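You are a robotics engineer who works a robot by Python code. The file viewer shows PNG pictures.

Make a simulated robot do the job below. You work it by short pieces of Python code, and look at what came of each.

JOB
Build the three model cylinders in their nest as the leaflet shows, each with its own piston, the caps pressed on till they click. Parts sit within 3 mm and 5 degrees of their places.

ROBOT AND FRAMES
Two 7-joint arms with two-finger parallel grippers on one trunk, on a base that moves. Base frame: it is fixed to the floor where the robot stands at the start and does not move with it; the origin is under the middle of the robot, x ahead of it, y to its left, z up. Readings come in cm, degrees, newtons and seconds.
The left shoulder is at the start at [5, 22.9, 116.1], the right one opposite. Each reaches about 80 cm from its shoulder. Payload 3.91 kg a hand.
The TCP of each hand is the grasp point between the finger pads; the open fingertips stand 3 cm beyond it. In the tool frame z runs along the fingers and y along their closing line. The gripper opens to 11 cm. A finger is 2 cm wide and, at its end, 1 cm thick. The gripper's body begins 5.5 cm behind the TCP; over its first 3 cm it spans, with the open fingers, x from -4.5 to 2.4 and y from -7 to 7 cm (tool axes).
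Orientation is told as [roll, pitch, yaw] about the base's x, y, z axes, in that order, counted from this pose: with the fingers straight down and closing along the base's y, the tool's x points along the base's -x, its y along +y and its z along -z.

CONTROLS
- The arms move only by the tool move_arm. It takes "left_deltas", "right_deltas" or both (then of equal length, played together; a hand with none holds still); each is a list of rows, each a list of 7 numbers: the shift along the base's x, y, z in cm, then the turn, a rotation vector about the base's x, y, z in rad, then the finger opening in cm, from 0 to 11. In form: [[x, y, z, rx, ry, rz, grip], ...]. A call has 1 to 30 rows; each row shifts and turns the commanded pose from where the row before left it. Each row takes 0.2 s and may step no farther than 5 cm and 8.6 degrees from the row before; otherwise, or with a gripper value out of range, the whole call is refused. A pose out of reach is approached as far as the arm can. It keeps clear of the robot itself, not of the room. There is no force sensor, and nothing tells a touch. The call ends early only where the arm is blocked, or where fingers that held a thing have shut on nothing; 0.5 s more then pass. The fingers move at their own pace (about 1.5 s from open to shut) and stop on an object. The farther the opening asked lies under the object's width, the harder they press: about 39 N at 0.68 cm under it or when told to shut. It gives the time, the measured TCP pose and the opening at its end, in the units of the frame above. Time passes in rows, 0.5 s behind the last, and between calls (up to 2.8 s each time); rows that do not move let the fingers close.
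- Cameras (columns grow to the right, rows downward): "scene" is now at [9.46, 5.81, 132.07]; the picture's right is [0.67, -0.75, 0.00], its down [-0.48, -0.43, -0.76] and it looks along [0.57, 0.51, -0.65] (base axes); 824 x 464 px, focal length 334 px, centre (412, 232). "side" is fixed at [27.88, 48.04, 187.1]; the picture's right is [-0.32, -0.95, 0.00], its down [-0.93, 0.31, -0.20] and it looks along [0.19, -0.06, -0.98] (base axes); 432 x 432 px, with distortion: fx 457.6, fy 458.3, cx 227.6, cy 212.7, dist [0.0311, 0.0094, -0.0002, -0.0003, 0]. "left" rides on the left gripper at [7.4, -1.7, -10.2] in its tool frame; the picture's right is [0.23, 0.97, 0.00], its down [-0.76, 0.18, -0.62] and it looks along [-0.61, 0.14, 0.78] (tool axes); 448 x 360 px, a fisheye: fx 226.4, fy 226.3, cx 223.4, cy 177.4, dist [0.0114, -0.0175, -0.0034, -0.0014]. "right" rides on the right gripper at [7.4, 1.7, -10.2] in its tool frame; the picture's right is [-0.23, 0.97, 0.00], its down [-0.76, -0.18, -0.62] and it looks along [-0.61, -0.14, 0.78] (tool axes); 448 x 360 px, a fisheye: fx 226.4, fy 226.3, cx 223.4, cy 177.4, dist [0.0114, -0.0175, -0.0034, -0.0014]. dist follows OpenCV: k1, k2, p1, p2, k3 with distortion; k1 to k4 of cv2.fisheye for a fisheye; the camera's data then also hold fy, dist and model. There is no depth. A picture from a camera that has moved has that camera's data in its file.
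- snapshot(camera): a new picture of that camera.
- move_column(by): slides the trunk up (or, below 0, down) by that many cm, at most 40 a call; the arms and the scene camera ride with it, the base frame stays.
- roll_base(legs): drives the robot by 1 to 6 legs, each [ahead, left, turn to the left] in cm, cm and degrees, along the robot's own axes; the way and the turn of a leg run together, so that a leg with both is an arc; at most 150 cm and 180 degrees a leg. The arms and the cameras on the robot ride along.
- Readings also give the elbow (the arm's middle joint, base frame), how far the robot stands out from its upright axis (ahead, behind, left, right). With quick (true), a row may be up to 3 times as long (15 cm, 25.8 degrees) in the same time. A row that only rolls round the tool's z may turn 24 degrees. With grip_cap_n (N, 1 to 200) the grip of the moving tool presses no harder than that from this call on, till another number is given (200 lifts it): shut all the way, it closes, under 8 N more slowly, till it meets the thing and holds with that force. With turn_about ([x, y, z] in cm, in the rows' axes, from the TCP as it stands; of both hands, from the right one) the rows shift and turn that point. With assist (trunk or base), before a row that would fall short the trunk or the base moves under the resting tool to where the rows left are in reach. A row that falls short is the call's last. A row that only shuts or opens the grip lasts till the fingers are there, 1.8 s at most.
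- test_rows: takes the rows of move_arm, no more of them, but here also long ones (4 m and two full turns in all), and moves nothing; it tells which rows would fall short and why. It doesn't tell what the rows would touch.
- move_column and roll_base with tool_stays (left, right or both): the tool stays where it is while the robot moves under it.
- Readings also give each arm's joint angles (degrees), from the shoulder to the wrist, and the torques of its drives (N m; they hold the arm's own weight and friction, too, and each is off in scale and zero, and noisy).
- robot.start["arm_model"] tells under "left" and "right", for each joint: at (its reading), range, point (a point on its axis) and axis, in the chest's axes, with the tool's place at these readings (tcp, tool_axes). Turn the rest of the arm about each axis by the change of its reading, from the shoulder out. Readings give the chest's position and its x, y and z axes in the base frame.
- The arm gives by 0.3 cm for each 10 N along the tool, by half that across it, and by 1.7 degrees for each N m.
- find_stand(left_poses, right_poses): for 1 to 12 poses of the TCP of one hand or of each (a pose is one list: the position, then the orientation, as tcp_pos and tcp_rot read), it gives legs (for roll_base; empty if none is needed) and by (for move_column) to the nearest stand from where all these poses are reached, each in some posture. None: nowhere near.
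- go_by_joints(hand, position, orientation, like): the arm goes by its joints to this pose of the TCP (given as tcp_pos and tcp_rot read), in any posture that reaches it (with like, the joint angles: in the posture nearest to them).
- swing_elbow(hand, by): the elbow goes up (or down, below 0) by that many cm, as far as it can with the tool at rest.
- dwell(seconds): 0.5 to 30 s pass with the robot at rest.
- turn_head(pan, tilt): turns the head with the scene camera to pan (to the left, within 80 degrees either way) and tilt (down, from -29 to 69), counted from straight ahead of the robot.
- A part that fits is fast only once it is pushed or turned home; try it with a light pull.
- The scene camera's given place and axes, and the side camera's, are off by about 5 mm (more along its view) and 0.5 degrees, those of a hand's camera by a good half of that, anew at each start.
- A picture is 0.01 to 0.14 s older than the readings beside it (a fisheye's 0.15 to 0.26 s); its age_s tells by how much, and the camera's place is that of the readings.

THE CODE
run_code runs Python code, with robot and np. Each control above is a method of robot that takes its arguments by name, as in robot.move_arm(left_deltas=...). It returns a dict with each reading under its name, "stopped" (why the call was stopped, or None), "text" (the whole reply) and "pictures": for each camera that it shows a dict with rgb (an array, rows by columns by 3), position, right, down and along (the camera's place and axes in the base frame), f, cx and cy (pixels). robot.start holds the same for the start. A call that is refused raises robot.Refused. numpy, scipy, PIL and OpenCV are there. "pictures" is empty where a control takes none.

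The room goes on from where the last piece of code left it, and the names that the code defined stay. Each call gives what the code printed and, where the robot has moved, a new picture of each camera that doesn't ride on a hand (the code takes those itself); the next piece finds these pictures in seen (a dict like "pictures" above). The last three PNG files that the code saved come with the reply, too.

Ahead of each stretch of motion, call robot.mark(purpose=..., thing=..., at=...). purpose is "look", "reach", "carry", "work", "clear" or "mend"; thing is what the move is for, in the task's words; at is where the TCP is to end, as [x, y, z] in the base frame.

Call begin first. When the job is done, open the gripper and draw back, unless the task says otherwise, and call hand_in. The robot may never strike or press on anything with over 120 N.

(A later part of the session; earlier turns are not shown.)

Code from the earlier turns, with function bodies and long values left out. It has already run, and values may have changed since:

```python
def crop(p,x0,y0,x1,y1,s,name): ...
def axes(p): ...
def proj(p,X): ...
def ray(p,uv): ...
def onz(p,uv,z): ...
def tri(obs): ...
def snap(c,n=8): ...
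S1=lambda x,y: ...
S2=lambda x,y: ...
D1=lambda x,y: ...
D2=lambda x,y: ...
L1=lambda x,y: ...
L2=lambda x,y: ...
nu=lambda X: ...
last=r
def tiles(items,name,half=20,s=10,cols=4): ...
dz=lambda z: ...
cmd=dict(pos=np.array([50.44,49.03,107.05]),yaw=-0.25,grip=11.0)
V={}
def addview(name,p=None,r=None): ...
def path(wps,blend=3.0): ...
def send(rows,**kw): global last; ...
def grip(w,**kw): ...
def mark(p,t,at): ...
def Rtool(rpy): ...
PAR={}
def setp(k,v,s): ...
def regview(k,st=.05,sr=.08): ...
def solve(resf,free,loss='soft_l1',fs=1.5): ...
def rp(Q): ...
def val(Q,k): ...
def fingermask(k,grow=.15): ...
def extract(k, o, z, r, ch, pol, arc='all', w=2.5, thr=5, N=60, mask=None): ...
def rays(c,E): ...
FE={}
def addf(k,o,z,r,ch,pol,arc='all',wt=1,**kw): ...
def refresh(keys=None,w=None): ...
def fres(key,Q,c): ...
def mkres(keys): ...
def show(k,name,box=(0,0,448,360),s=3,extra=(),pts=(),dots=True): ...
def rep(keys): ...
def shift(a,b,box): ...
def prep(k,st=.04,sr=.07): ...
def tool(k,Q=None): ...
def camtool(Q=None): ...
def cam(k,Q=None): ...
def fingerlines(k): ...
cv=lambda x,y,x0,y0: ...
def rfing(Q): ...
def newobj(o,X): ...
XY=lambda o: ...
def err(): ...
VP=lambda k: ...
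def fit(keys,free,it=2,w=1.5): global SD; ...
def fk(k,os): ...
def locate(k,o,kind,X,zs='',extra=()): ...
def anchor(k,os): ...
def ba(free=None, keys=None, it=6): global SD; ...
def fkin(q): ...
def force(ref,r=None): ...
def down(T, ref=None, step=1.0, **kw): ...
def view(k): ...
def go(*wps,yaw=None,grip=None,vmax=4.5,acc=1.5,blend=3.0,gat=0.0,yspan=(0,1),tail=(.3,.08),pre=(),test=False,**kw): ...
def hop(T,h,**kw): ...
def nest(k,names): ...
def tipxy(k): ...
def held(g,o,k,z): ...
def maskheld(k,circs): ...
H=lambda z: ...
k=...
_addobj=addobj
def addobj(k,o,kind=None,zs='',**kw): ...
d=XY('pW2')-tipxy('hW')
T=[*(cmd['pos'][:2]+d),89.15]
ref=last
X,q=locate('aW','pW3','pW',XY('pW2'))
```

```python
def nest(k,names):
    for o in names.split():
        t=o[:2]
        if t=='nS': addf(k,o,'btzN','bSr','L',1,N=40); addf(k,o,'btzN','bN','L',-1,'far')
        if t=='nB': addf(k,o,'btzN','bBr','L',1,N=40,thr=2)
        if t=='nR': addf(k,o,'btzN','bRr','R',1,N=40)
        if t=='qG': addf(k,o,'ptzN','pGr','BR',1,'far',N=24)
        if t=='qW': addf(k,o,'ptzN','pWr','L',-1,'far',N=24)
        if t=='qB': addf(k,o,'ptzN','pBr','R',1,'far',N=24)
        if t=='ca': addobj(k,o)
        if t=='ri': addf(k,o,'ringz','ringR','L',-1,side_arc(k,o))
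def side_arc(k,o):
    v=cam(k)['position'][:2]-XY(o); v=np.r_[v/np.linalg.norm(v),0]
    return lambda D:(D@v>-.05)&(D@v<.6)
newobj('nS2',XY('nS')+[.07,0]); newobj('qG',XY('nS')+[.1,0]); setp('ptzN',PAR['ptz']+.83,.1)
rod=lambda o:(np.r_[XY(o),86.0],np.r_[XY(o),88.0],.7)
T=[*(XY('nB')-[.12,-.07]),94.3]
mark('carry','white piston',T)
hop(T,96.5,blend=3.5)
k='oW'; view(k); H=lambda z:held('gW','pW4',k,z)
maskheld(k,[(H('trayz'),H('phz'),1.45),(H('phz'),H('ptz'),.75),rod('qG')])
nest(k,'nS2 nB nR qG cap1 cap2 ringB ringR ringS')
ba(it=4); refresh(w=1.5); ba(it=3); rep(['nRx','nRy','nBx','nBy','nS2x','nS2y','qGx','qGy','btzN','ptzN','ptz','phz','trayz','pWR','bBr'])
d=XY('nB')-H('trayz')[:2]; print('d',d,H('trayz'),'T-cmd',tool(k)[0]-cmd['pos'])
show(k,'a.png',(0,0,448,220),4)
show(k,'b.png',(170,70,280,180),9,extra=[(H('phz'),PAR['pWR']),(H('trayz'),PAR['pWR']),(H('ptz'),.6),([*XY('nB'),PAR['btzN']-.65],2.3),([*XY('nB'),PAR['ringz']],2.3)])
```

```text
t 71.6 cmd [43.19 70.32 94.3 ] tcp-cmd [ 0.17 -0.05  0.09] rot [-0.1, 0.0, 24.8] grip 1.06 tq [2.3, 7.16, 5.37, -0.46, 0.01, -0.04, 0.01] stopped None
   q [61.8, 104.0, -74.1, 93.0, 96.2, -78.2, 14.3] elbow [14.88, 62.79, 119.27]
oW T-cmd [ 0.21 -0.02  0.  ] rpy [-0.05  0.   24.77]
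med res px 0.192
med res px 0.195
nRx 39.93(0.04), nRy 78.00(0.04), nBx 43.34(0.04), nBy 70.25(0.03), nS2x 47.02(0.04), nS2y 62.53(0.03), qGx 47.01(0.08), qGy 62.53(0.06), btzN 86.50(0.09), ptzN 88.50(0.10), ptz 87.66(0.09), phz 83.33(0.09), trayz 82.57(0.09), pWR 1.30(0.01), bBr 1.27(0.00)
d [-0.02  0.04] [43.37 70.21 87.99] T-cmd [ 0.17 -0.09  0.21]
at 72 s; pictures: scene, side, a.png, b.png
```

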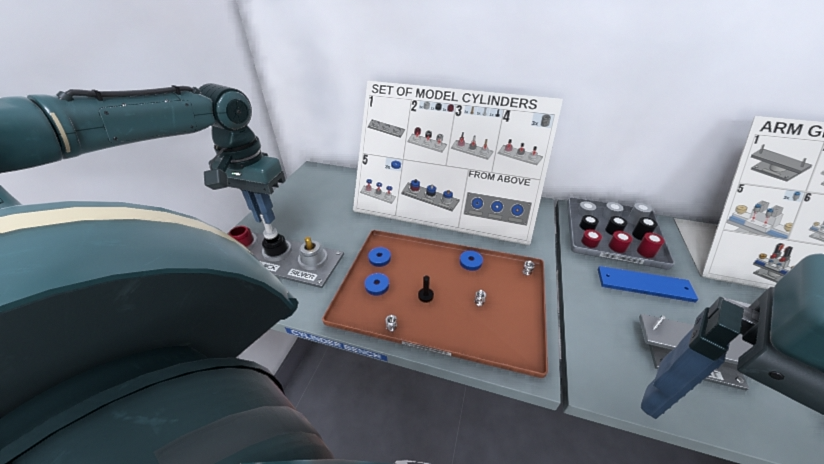

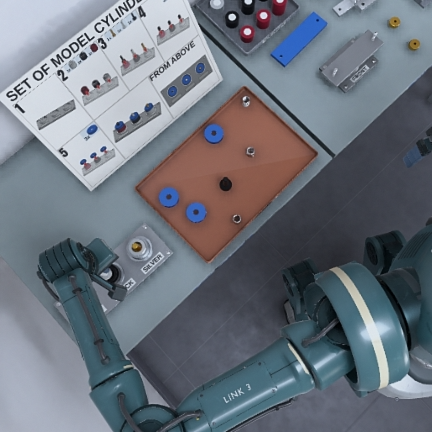

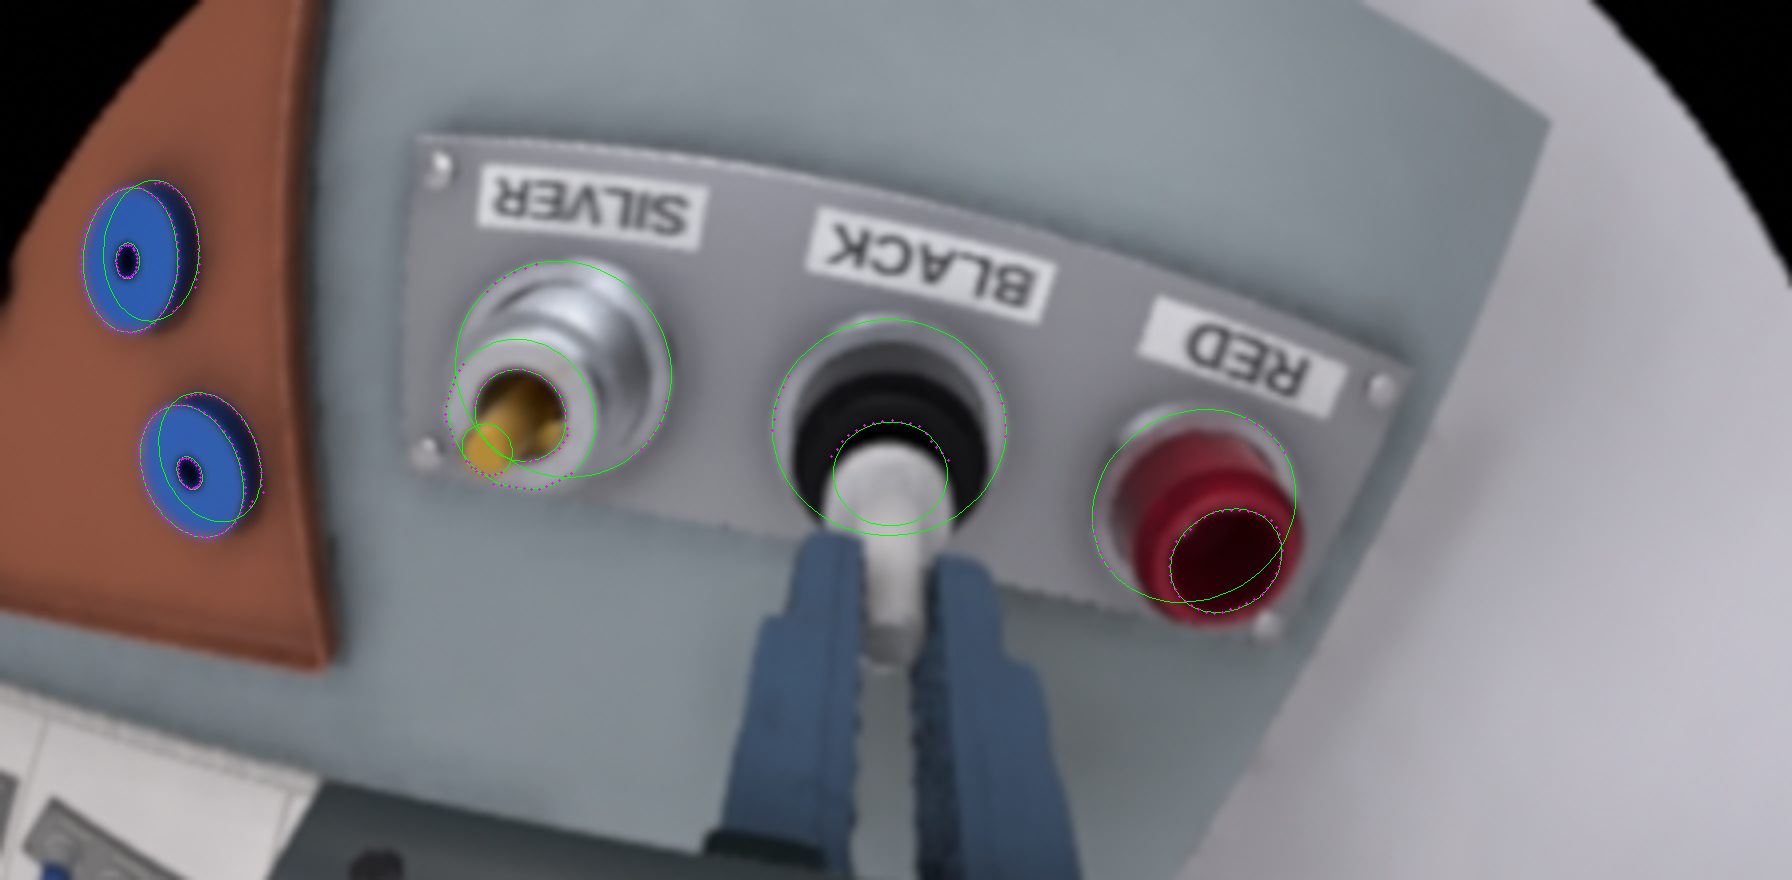

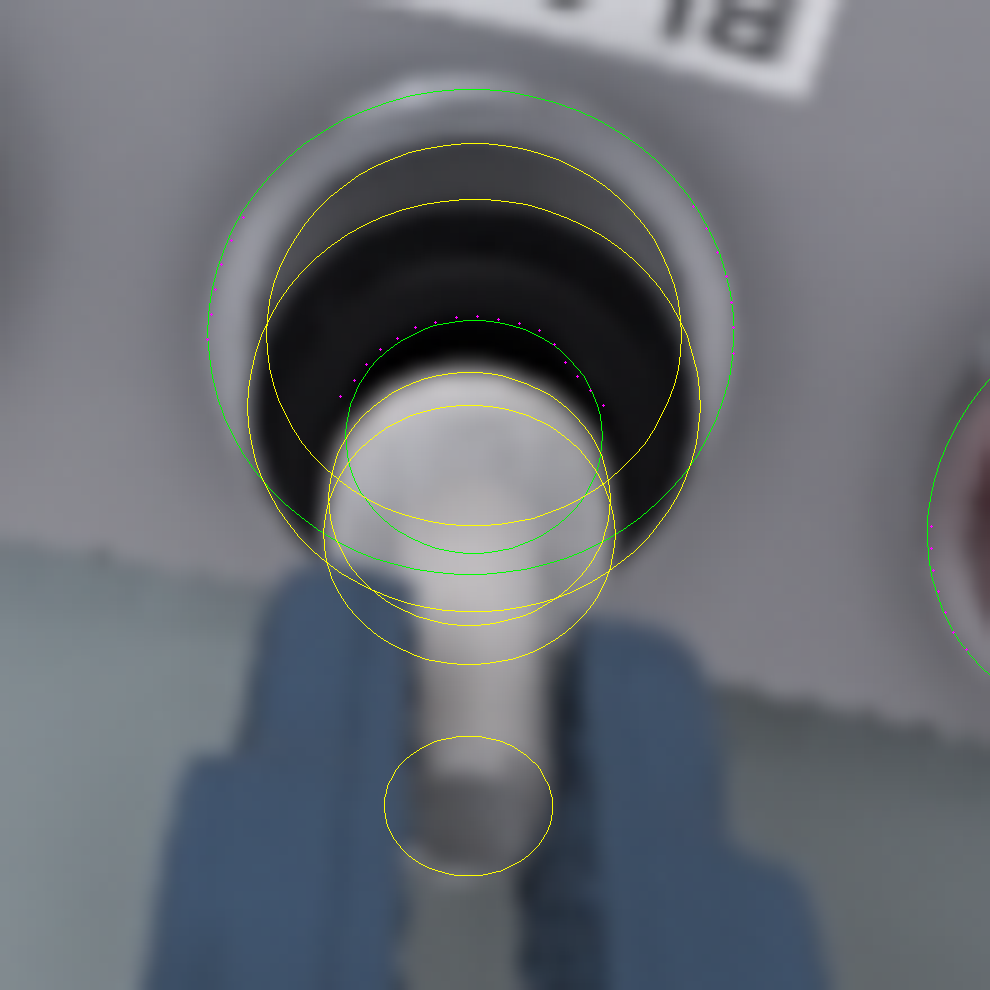

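```python
def anch(k,names):
    nest(k,names); fit(fk(k,names.split()),VP(k)); print('   tool-cmd',tool(k)[0]-cmd['pos'])
ref=last
T=np.r_[cmd['pos'][:2]+[-.01,.03],89.8]
mark('carry','white piston',T)
down([*T[:2],92.55],ref,step=.8)
k='iW'; view(k); maskheld(k,[(H('trayz'),H('phz'),1.45),(H('phz'),H('ptz'),.75),rod('qG')]); anch(k,'nS2 nR cap1 cap2 ringB ringR ringS'); d=XY('nB')-H('trayz')[:2]; print(H('trayz'),d)
show(k,'a.png',(170,70,280,180),9,extra=[(H('phz'),PAR['pWR']),(H('ptz'),.6),([*XY('nB'),PAR['btzN']],PAR['bBr'])])
if err()[2]<.15 and force(ref)[2]<4:
    T[:2]+=np.clip(.6*d,-.06,.06)
    down(T,ref,step=1.0)
    k='sW'; view(k); maskheld(k,[rod('qG')]); anch(k,'nS2 nR cap1 cap2 ringB ringR ringS'); print(H('trayz'))
    show(k,'b.png',(170,80,280,190),9,extra=[(H('ptz'),.6),([*XY('nB'),PAR['btzN']],PAR['bBr'])])
```

```text
t 72.6 cmd [43.18 70.35 92.55] tcp-cmd [ 0.22 -0.1  -0.15] rot [-0.1, 0.0, 24.8] grip 1.06 tq [1.92, 7.23, 4.91, -0.9, -0.13, -0.15, -0.02] stopped None
   F [ 0.6  -0.64  0.98]
iW T-cmd [ 0.16 -0.01 -0.17] rpy [-0.11 -0.04 24.79]
   tool-cmd [ 0.1  -0.06  0.07]
[43.29 70.28 86.1 ] [ 0.05 -0.03]
t 74.1 cmd [43.21 70.33 89.8 ] tcp-cmd [ 0.2  -0.03  0.22] rot [0.0, -0.1, 24.8] grip 1.06 tq [1.54, 7.29, 3.64, -0.36, -0.13, 0.06, 0.01] stopped None
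   F [-0.11 -0.8   4.98]
sW T-cmd [0.15 0.05 0.16] rpy [-0.   -0.11 24.82]
   tool-cmd [ 0.12 -0.02  0.24]
[43.34 70.3  83.51]
at 74 s; pictures: scene, side, a.png, b.png
```

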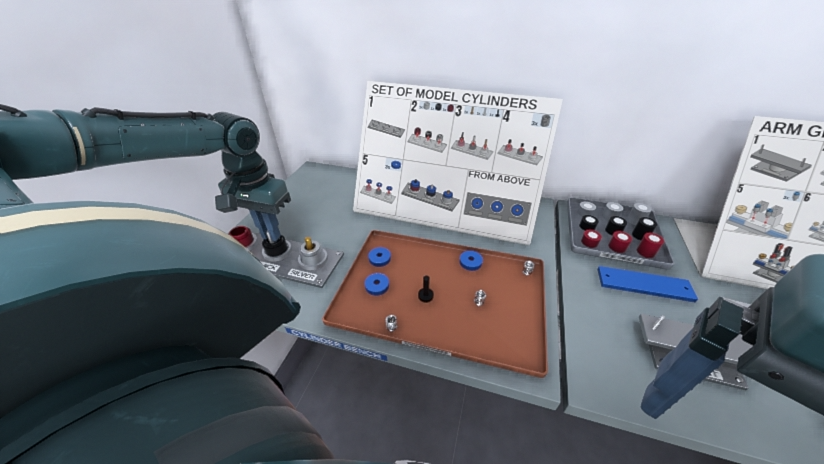

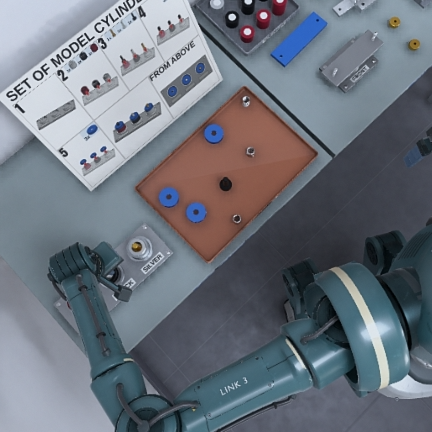

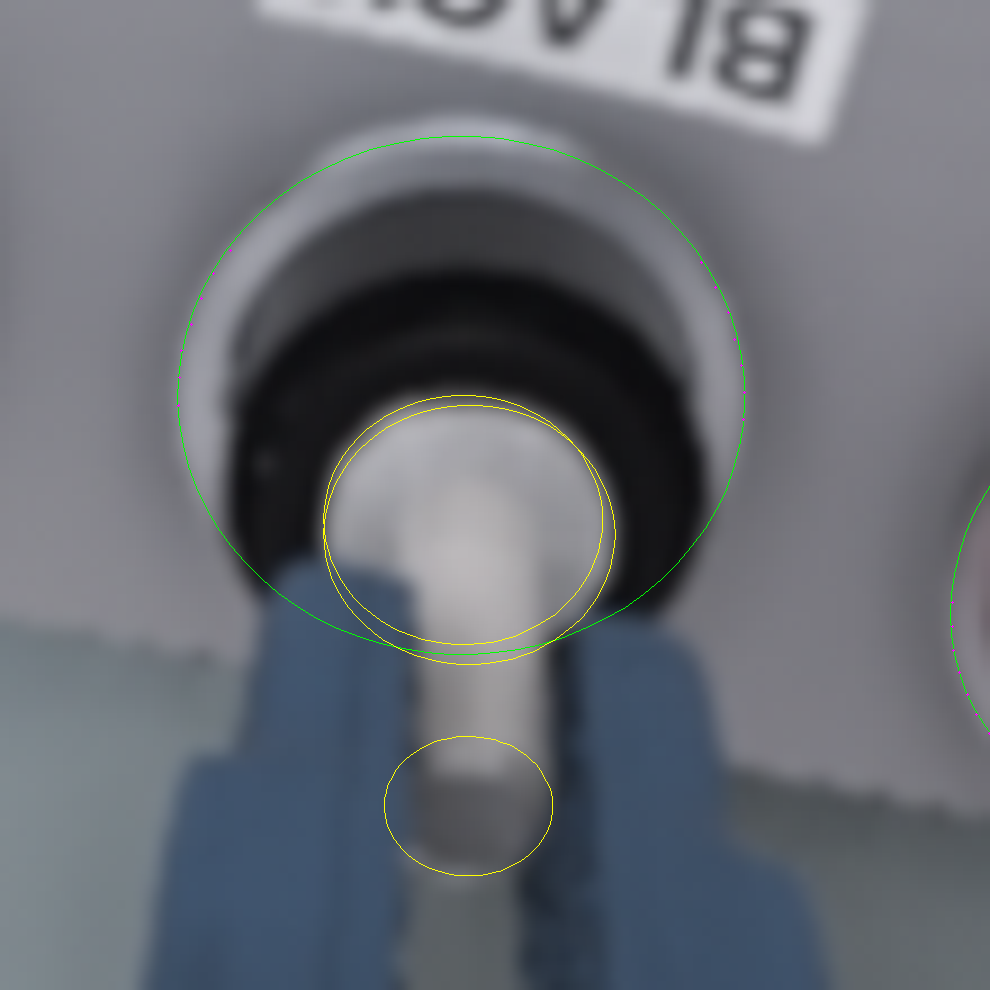

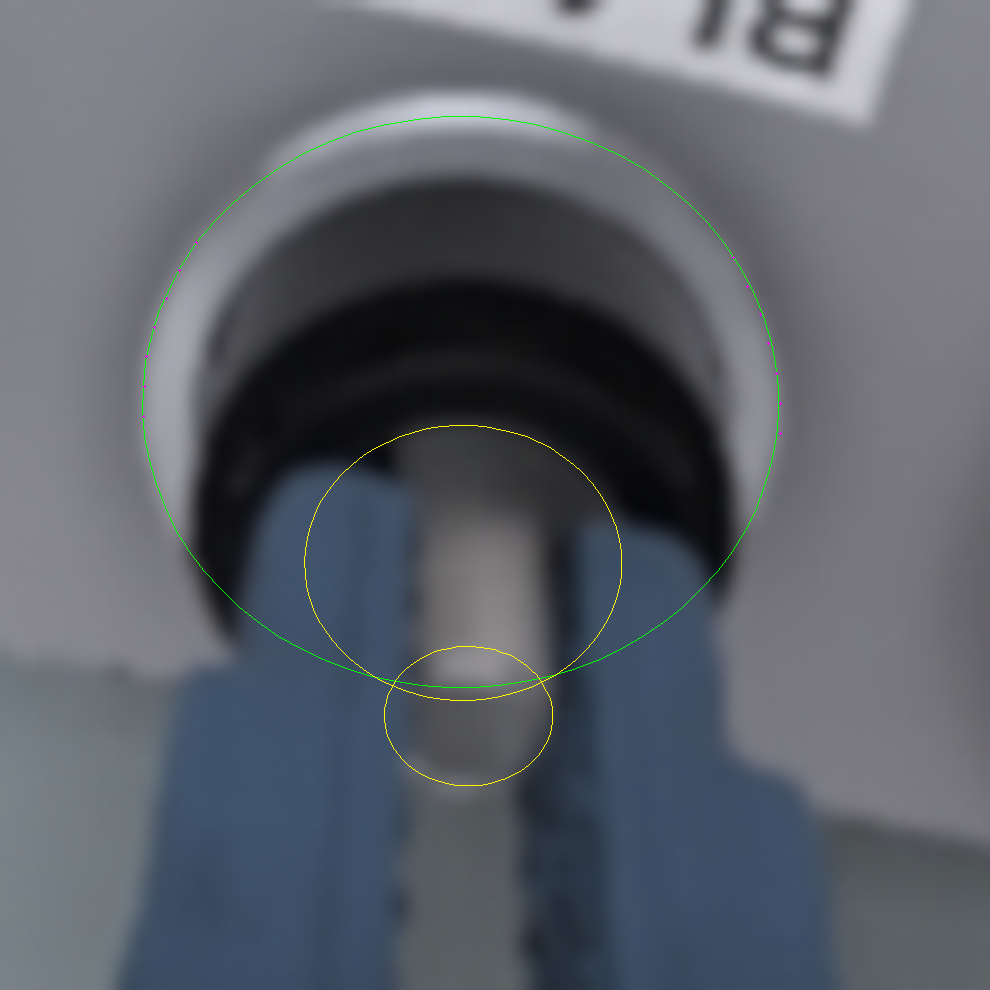

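```python
mark('clear','white piston',cmd['pos']+dz(.2))
send([[0,0,.2,0,0,0,0],[0,0,0,0,0,0,3.6]])
T=[*(XY('pB')-[.15,-.07]),91.8]
mark('reach','black piston',T)
hop(T,94.0,blend=2.2)
view('hK'); anchor('hK','cap1 cap2 sp2 sp3 cap3'); locate('hK','pB2','pB',XY('pB')); print(XY('pB'))
show('hK','a.png',(0,0,448,220),4)
```

```text
t 75.0 cmd [43.21 70.33 90.  ] tcp-cmd [ 0.17 -0.04 -0.02] rot [0.0, -0.1, 24.8] grip 3.56 tq [3.22, 8.57, 5.33, -0.33, 0.01, -0.13, 0.0] stopped None
t 78.0 cmd [54.7 39.2 91.8] tcp-cmd [ 0.23  0.04 -0.06] rot [0.1, -0.1, 24.8] grip 3.56 tq [8.33, 4.15, 4.94, 1.59, -0.01, 0.03, 0.0] stopped None
   q [66.2, 65.6, -72.0, 114.3, 79.5, -90.5, 72.2] elbow [32.98, 59.65, 110.85]
hK T-cmd [ 0.18  0.02 -0.14] rpy [ 0.11 -0.13 24.83]
anchor hK [ 0.01 -0.11  0.1  -0.04 -0.02  0.03] med 0.195
pB2 [54.85 39.12] rel tool [0.05 0.02] [] [(12, 0.1), (13, 0.1), (14, 0.1)]
[54.85 39.13]
at 78 s; pictures: scene, side, a.png
```

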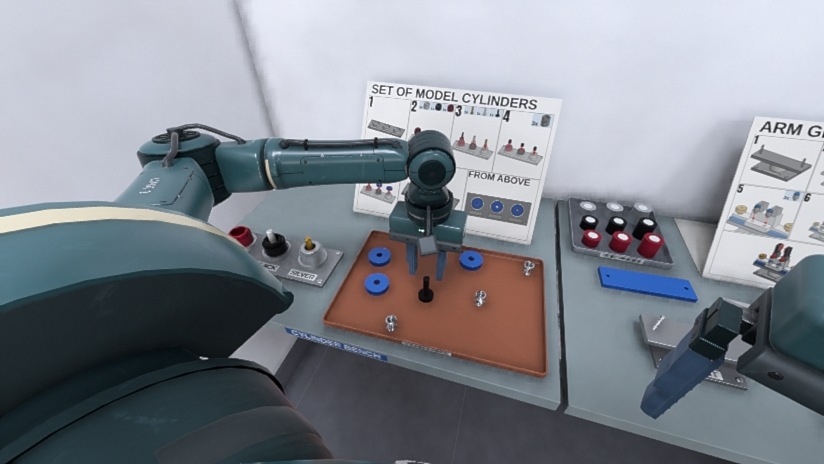

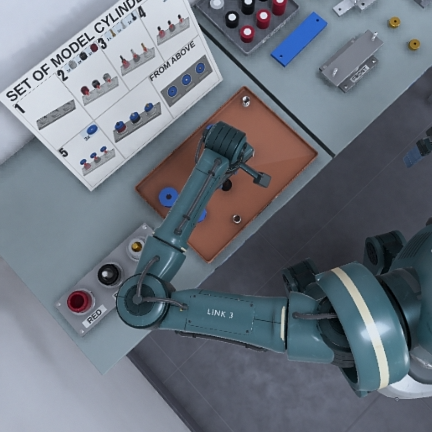

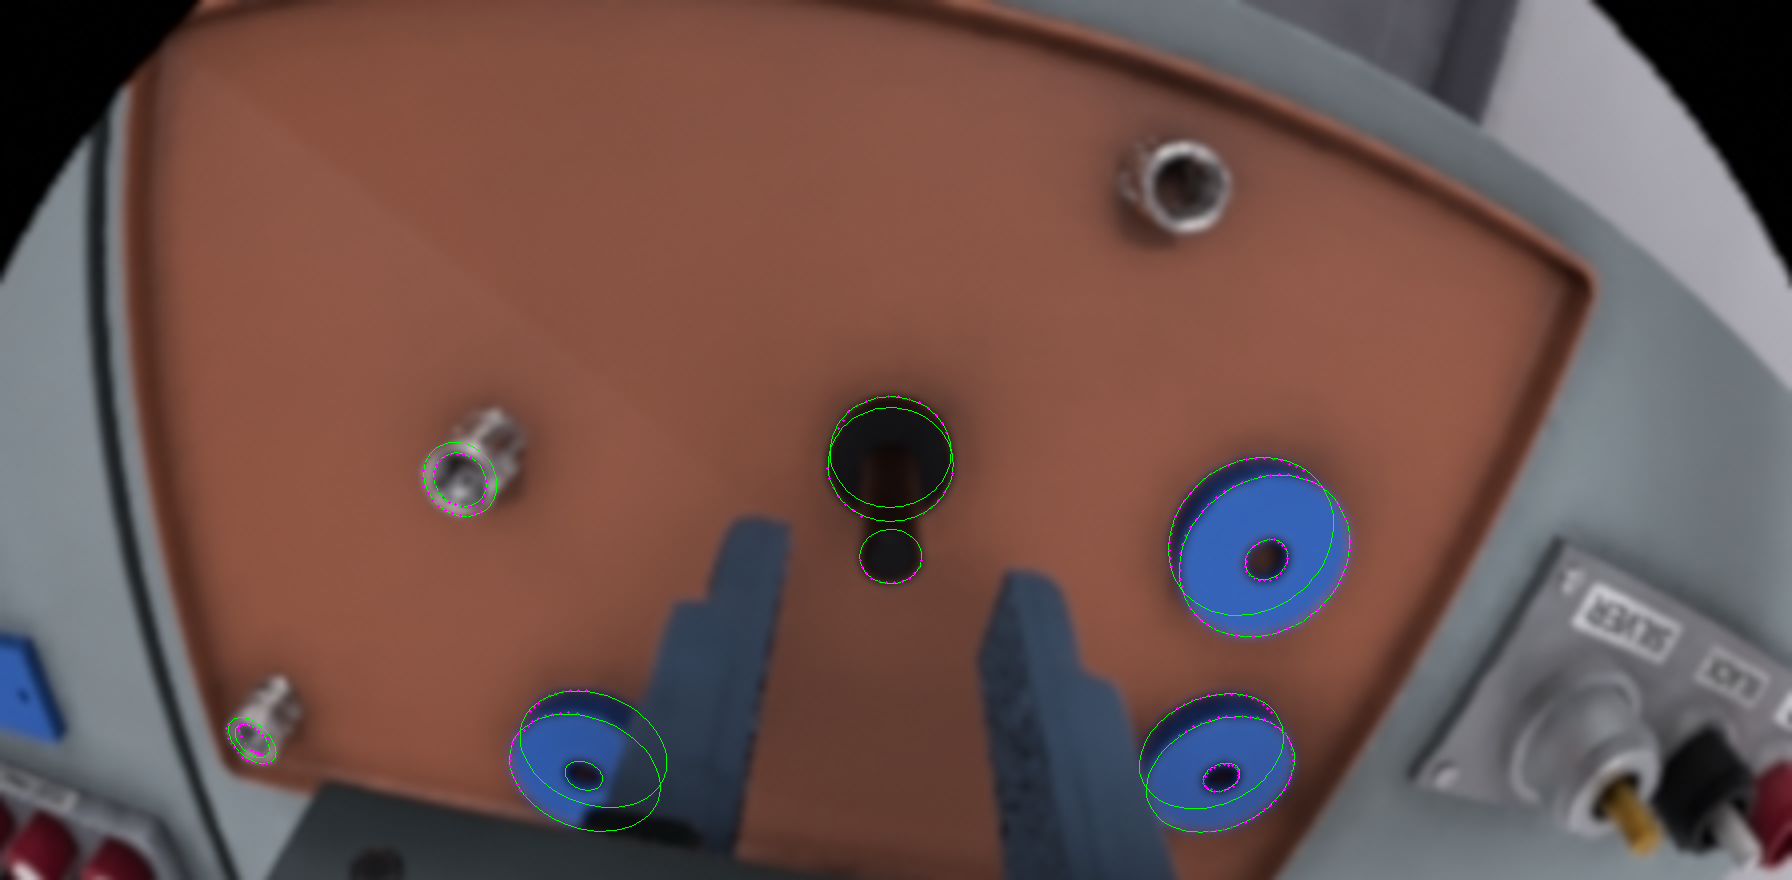

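```python
addobj('hK','sp1'); addobj('hG','sp1')
d=XY('pB2')-tipxy('hK'); print(d)
T=[*(cmd['pos'][:2]+d+[.03,0]),89.15]
mark('reach','black piston',T); ref=last
cmd['grip']=3.0
down(T,ref)
view('aK'); assert np.abs(err()).max()<.4
anchor('aK','cap1 cap2 sp1 sp2')
X,q=locate('aK','pB3','pB',XY('pB2'))
assert np.linalg.norm(X-XY('pB2'))<.25 and sum(v[0] for v in q.values())>25
grip(0)
view('gK'); anchor('gK','cap1 cap2 sp1 sp2'); V['gK']['mask']=fingermask('gK',.05); locate('gK','pB4','pB',XY('pB3'))
show('gK','c.png',(160,80,290,200),8)
assert .9<last['left_grip_width']<1.3
newobj('nB2',XY('nB')); newobj('qW',[43.34,70.29])
T=[*(XY('nR')-[.13,-.06]),94.3]
mark('carry','black piston',T)
hop(T,96.6,blend=3.5)
k='oK'; view(k); H=lambda z:held('gK','pB4',k,z)
maskheld(k,[(H('trayz'),H('phz'),1.55),(H('phz'),H('ptz'),.75),rod('qG'),rod('qW')])
nest(k,'nS2 nB2 nR qG qW ringB ringR ringS')
ba(it=4); refresh(w=1.5); ba(it=3); rep(['nRx','nRy','nB2x','nB2y','qWx','qWy','nS2x','nS2y','qGx','qGy','btzN','ptzN','ptz','phz','trayz','pBR','bRr'])
d=XY('nR')-H('trayz')[:2]; print('d',d,H('trayz'),'T-cmd',tool(k)[0]-cmd['pos'])
show(k,'a.png',(0,0,448,220),4)
show(k,'b.png',(170,70,280,180),9,extra=[(H('phz'),PAR['pBR']),(H('trayz'),PAR['pBR']),(H('ptz'),.6)])
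```

```text
[-0.06  0.03]
t 79.3 cmd [54.67 39.22 89.15] tcp-cmd [ 0.15 -0.06 -0.17] rot [0.1, -0.1, 24.8] grip 2.98 tq [7.99, 3.69, 5.07, 1.22, -0.06, 0.0, 0.02] stopped None
   F [-0.19 -0.21  0.35]
aK T-cmd [ 0.14 -0.05 -0.23] rpy [ 0.1  -0.14 24.81]
anchor aK [-0.05 -0.01  0.15 -0.04  0.01 -0.01] med 0.2
pB3 [54.84 39.13] rel tool [-0.05 -0.06] [] [(12, 0.15), (9, 0.2), (14, 0.1)]
t 81.3 cmd [54.67 39.22 89.15] tcp-cmd [ 0.09 -0.02 -0.04] rot [0.0, -0.1, 24.8] grip 1.07 tq [8.35, 4.29, 5.03, 1.52, 0.02, -0.05, 0.0] stopped None
gK T-cmd [ 0.07 -0.02 -0.04] rpy [ 0.03 -0.17 24.8 ]
anchor gK [-0.04  0.   -0.08 -0.02  0.02  0.01] med 0.20500000000000002
pB4 [54.78 39.21] rel tool [-0.06 -0.02] [] [(3, 0.32), (2, 0.17), (14, 0.06)]
t 84.8 cmd [39.8  78.06 94.3 ] tcp-cmd [0.14 0.08 0.02] rot [0.2, 0.2, 25.1] grip 1.07 tq [1.4, 7.22, 5.31, -0.5, 0.0, -0.07, 0.05] stopped None
   q [62.5, 104.4, -77.0, 77.6, 99.5, -78.2, -1.6] elbow [14.29, 63.19, 118.99]
oK T-cmd [ 0.09  0.06 -0.03] rpy [ 0.17  0.11 25.07]
med res px 0.191
med res px 0.193
nRx 39.93(0.04), nRy 77.97(0.04), nB2x 43.39(0.05), nB2y 70.08(0.04), qWx 43.38(0.06), qWy 70.29(0.04), nS2x 47.00(0.04), nS2y 62.54(0.03), qGx 47.00(0.07), qGy 62.53(0.06), btzN 86.51(0.08), ptzN 88.50(0.08), ptz 87.65(0.08), phz 83.32(0.08), trayz 82.56(0.08), pBR 1.41(0.00), bRr 1.46(0.00)
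d [ 0.   -0.15] [39.93 78.12 87.94] T-cmd [0.08 0.05 0.11]
at 85 s; pictures: scene, side, c.png, a.png, b.png
```

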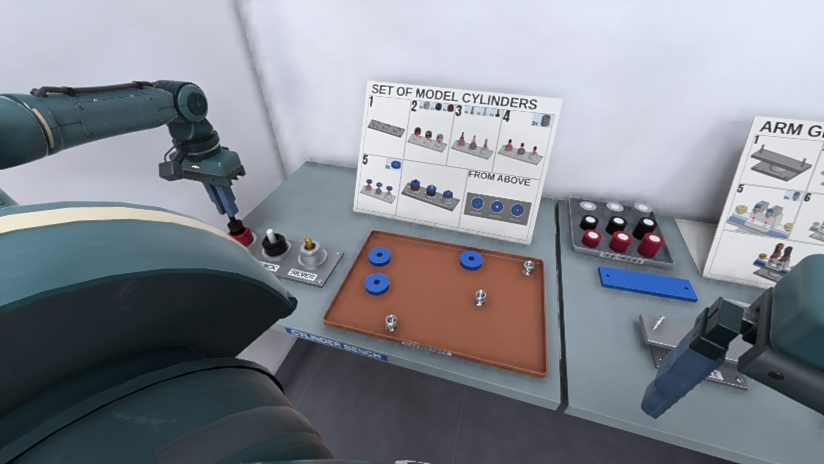

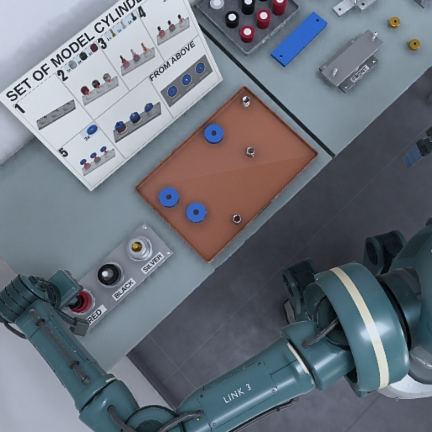

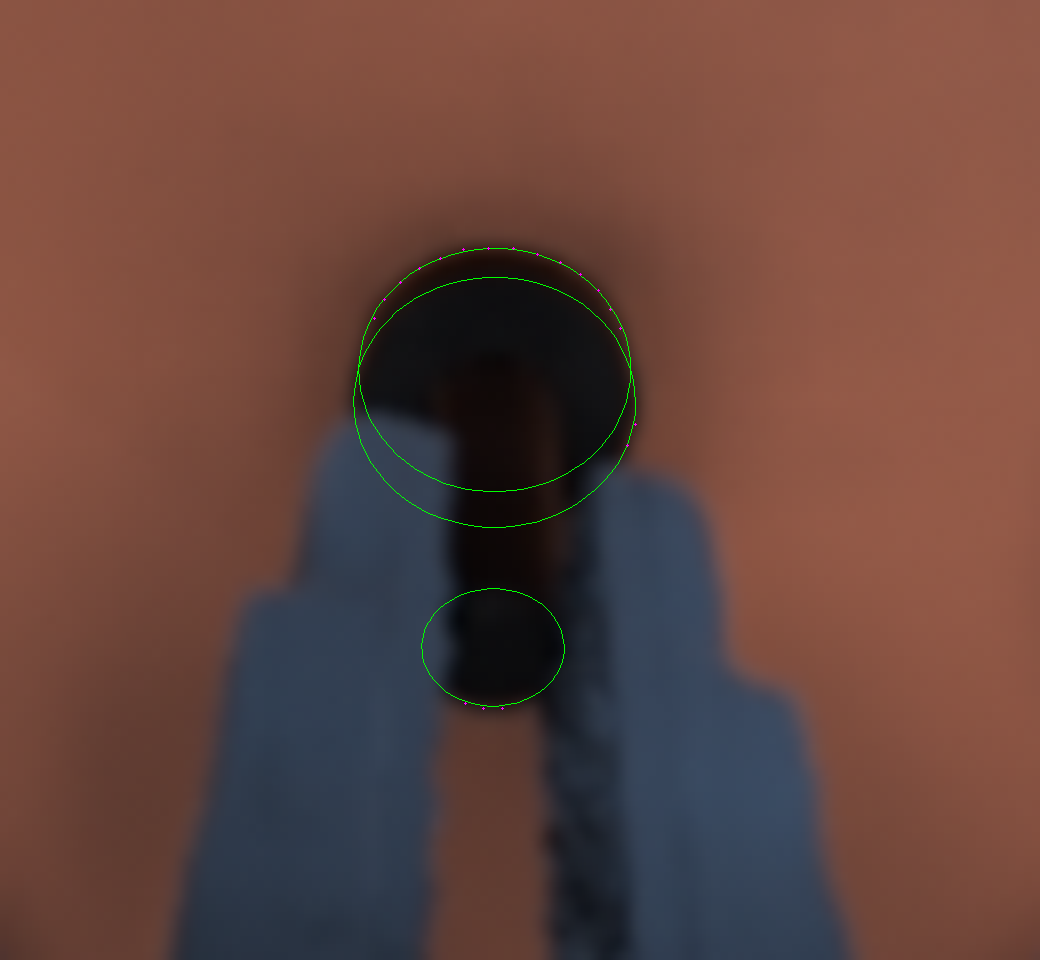

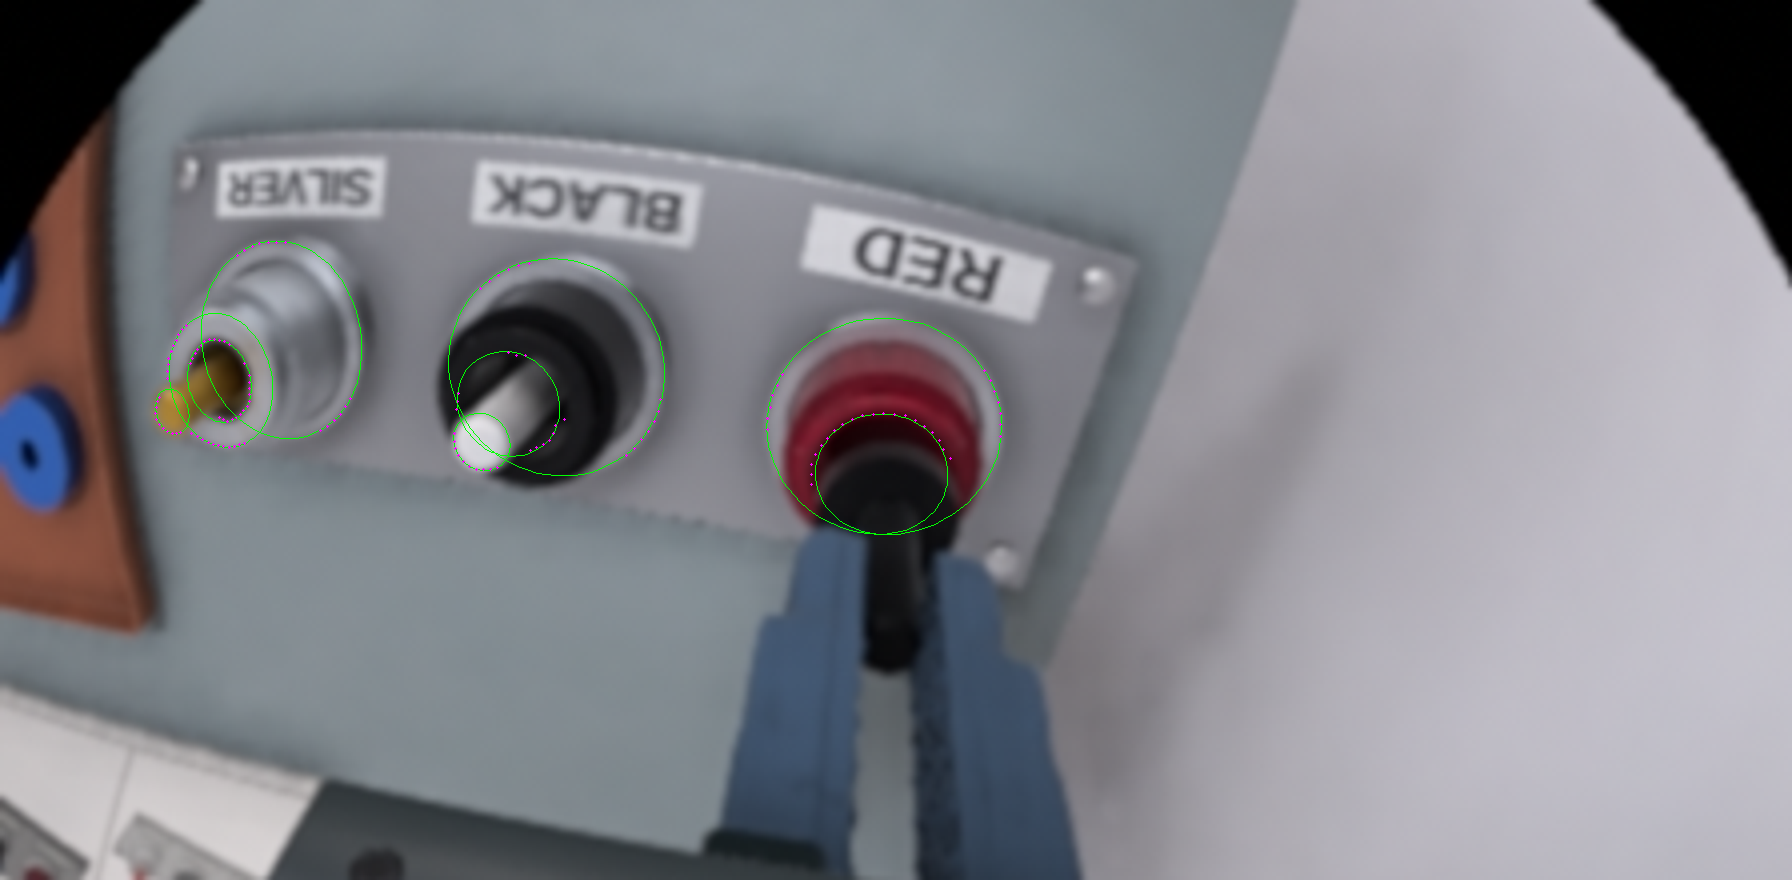

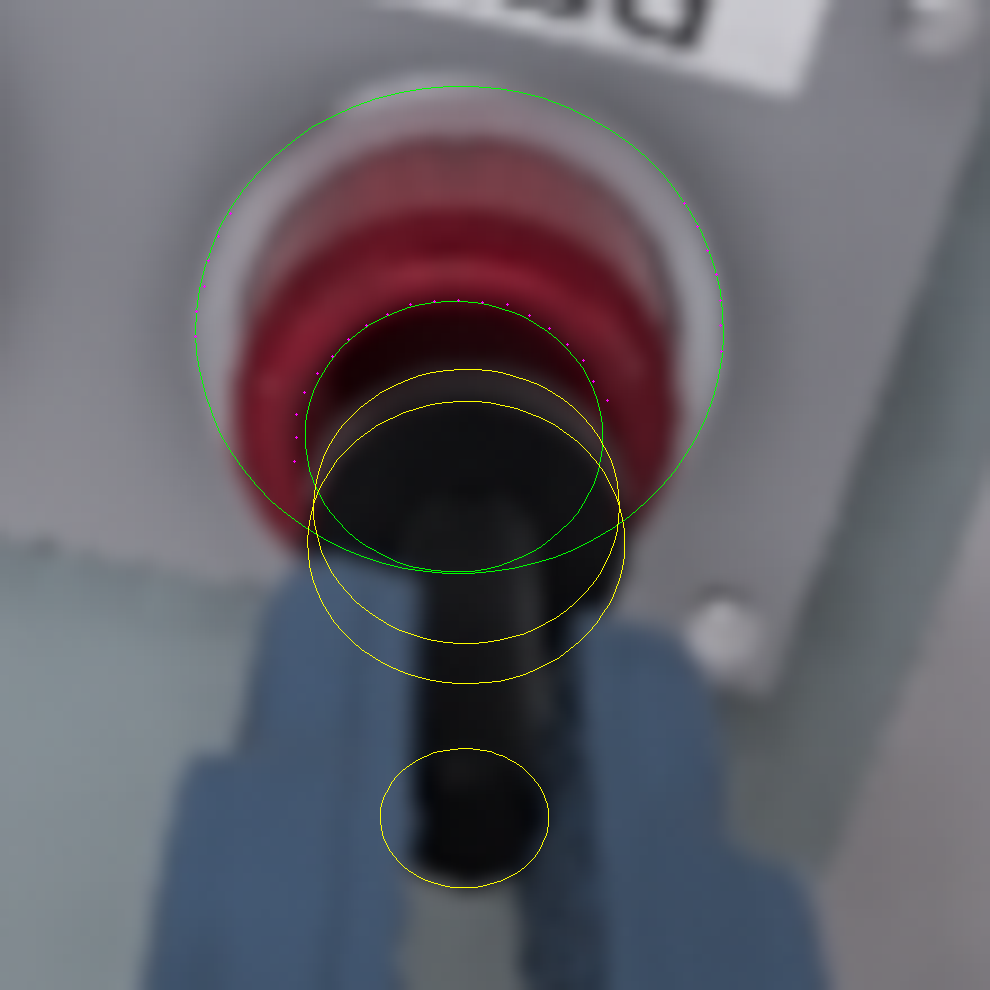

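```python
for q in fk('oK',['nB2']): del FE[q]
ref=last
T=np.r_[cmd['pos'][:2]+[.01,-.14],89.75]
mark('carry','black piston',T)
down([*T[:2],92.5],ref,step=.7)
k='iK'; view(k); maskheld(k,[(H('trayz'),H('phz'),1.55),(H('phz'),H('ptz'),.75),rod('qG'),rod('qW')]); anch(k,'nS2 qW qG ringB ringR ringS'); d=XY('nR')-H('trayz')[:2]; print(H('trayz'),d)
show(k,'a.png',(170,70,280,180),9,extra=[(H('phz'),PAR['pBR']),(H('ptz'),.6),([*XY('nR'),PAR['btzN']],PAR['bRr'])])
if err()[2]<.15 and force(ref)[2]<4:
    T[:2]+=np.clip(.6*d,-.06,.06)
    down(T,ref,step=1.0)
    k='sK'; view(k); maskheld(k,[rod('qG'),rod('qW')]); anch(k,'nS2 qW qG ringB ringR ringS'); print(H('trayz'))
    show(k,'b.png',(170,80,280,190),9,extra=[(H('ptz'),.6),([*XY('nR'),PAR['btzN']],PAR['bRr'])])
```

```text
t 85.8 cmd [39.81 77.92 92.5 ] tcp-cmd [0.19 0.09 0.01] rot [0.2, 0.2, 25.1] grip 1.07 tq [1.86, 7.88, 4.86, -1.02, 0.09, -0.15, -0.02] stopped None
   F [ 0.44  0.2  -0.2 ]
iK T-cmd [ 0.16  0.01 -0.01] rpy [ 0.14  0.16 25.08]
   tool-cmd [ 0.1  -0.03  0.09]
[39.95 77.9  86.12] [-0.02  0.08]
t 87.8 cmd [39.8  77.97 89.75] tcp-cmd [ 0.16 -0.07  0.25] rot [0.0, -0.1, 25.2] grip 1.07 tq [0.72, 6.48, 2.58, 0.0, 0.02, 0.18, 0.08] stopped None
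   F [-0.64 -0.61  8.5 ]
sK T-cmd [ 0.11 -0.1   0.25] rpy [ 0.01 -0.15 25.26]
   tool-cmd [ 0.03 -0.08  0.17]
[39.91 77.9  83.45]
at 88 s; pictures: scene, side, a.png, b.png
```

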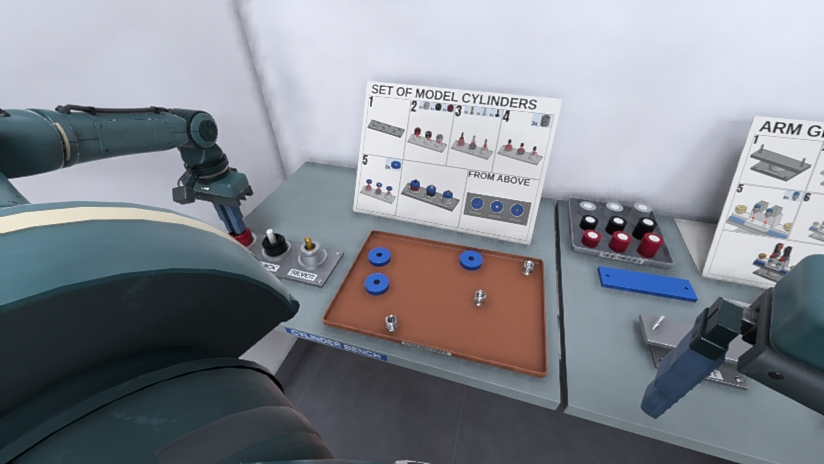

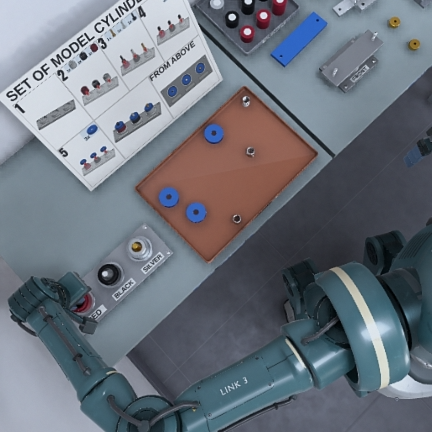

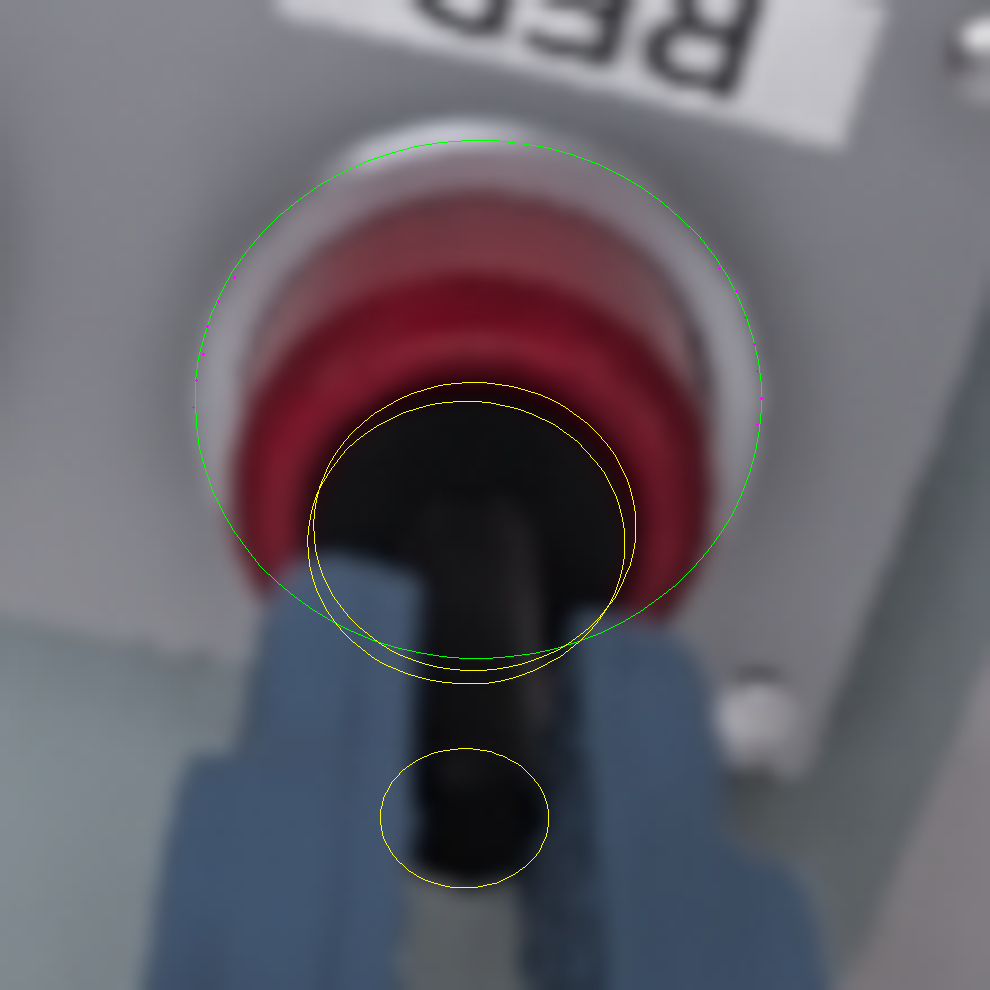

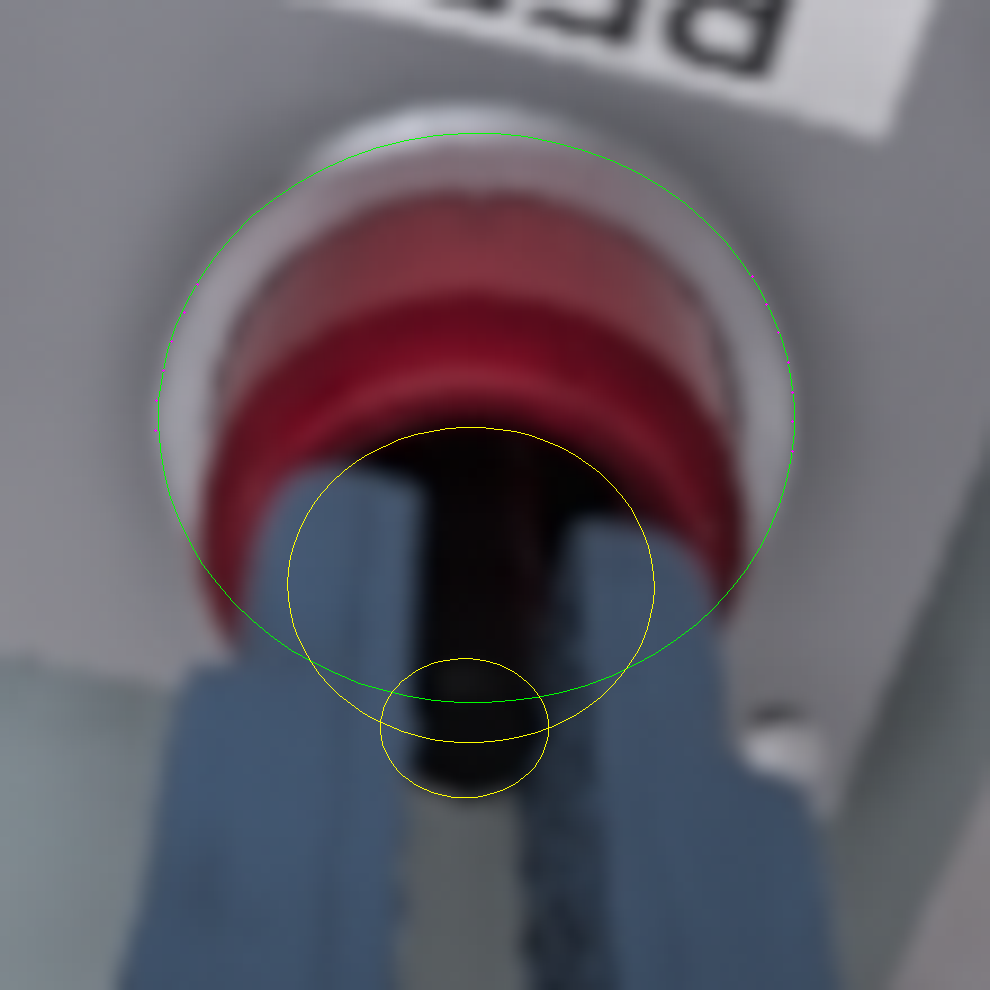

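```python
newobj('qB',[39.91,77.92]); newobj('nR2',XY('nR'))
mark('clear','black piston',cmd['pos']+dz(.2))
send([[0,0,.25,0,0,0,0],[0,0,0,0,0,0,4.0]])
T=[*(XY('sp1')-[.12,-.06]),88.9]
mark('reach','first spring',T)
go([*cmd['pos'][:2],94.2],[44.0,52.5,94.2],[*T[:2],92.5],T,blend=2.5)
view('h1'); anchor('h1','cap1 cap2 sp2'); locate('h1','s1a','sp',XY('sp1')); print(XY('sp1')); rep(['spz','spR','spr'])
show('h1','a.png',(0,0,448,220),4)
show('h1','b.png',(190,95,260,165),14,extra=[([*XY('s1a'),PAR['trayz']],PAR['spR'])])
```

```text
t 88.7 cmd [39.8  77.97 90.  ] tcp-cmd [ 0.1  -0.18 -0.19] rot [0.1, -0.2, 25.1] grip 3.96 tq [1.78, 8.4, 5.06, -1.31, 0.01, -0.16, -0.01] stopped None
t 91.9 cmd [45.92 39.52 88.9 ] tcp-cmd [0.2  0.   0.07] rot [0.1, -0.2, 25.0] grip 3.96 tq [5.16, 4.98, 4.23, 1.35, -0.08, 0.03, -0.02] stopped None
   q [61.2, 77.8, -77.2, 131.6, 75.1, -82.6, 79.4] elbow [27.03, 62.27, 112.24]
h1 T-cmd [ 0.18 -0.04  0.02] rpy [ 0.1  -0.24 25.07]
anchor h1 [-0.04 -0.    0.   -0.    0.   -0.  ] med 0.25
s1a [46.04 39.46] rel tool [ 0.03 -0.  ] [] [(15, 0.22), (22, 0.2)]
[46.04 39.46]
spz 84.63(0.08), spR 0.93(0.01), spr 0.68(0.00)
at 92 s; pictures: scene, side, a.png, b.png
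```

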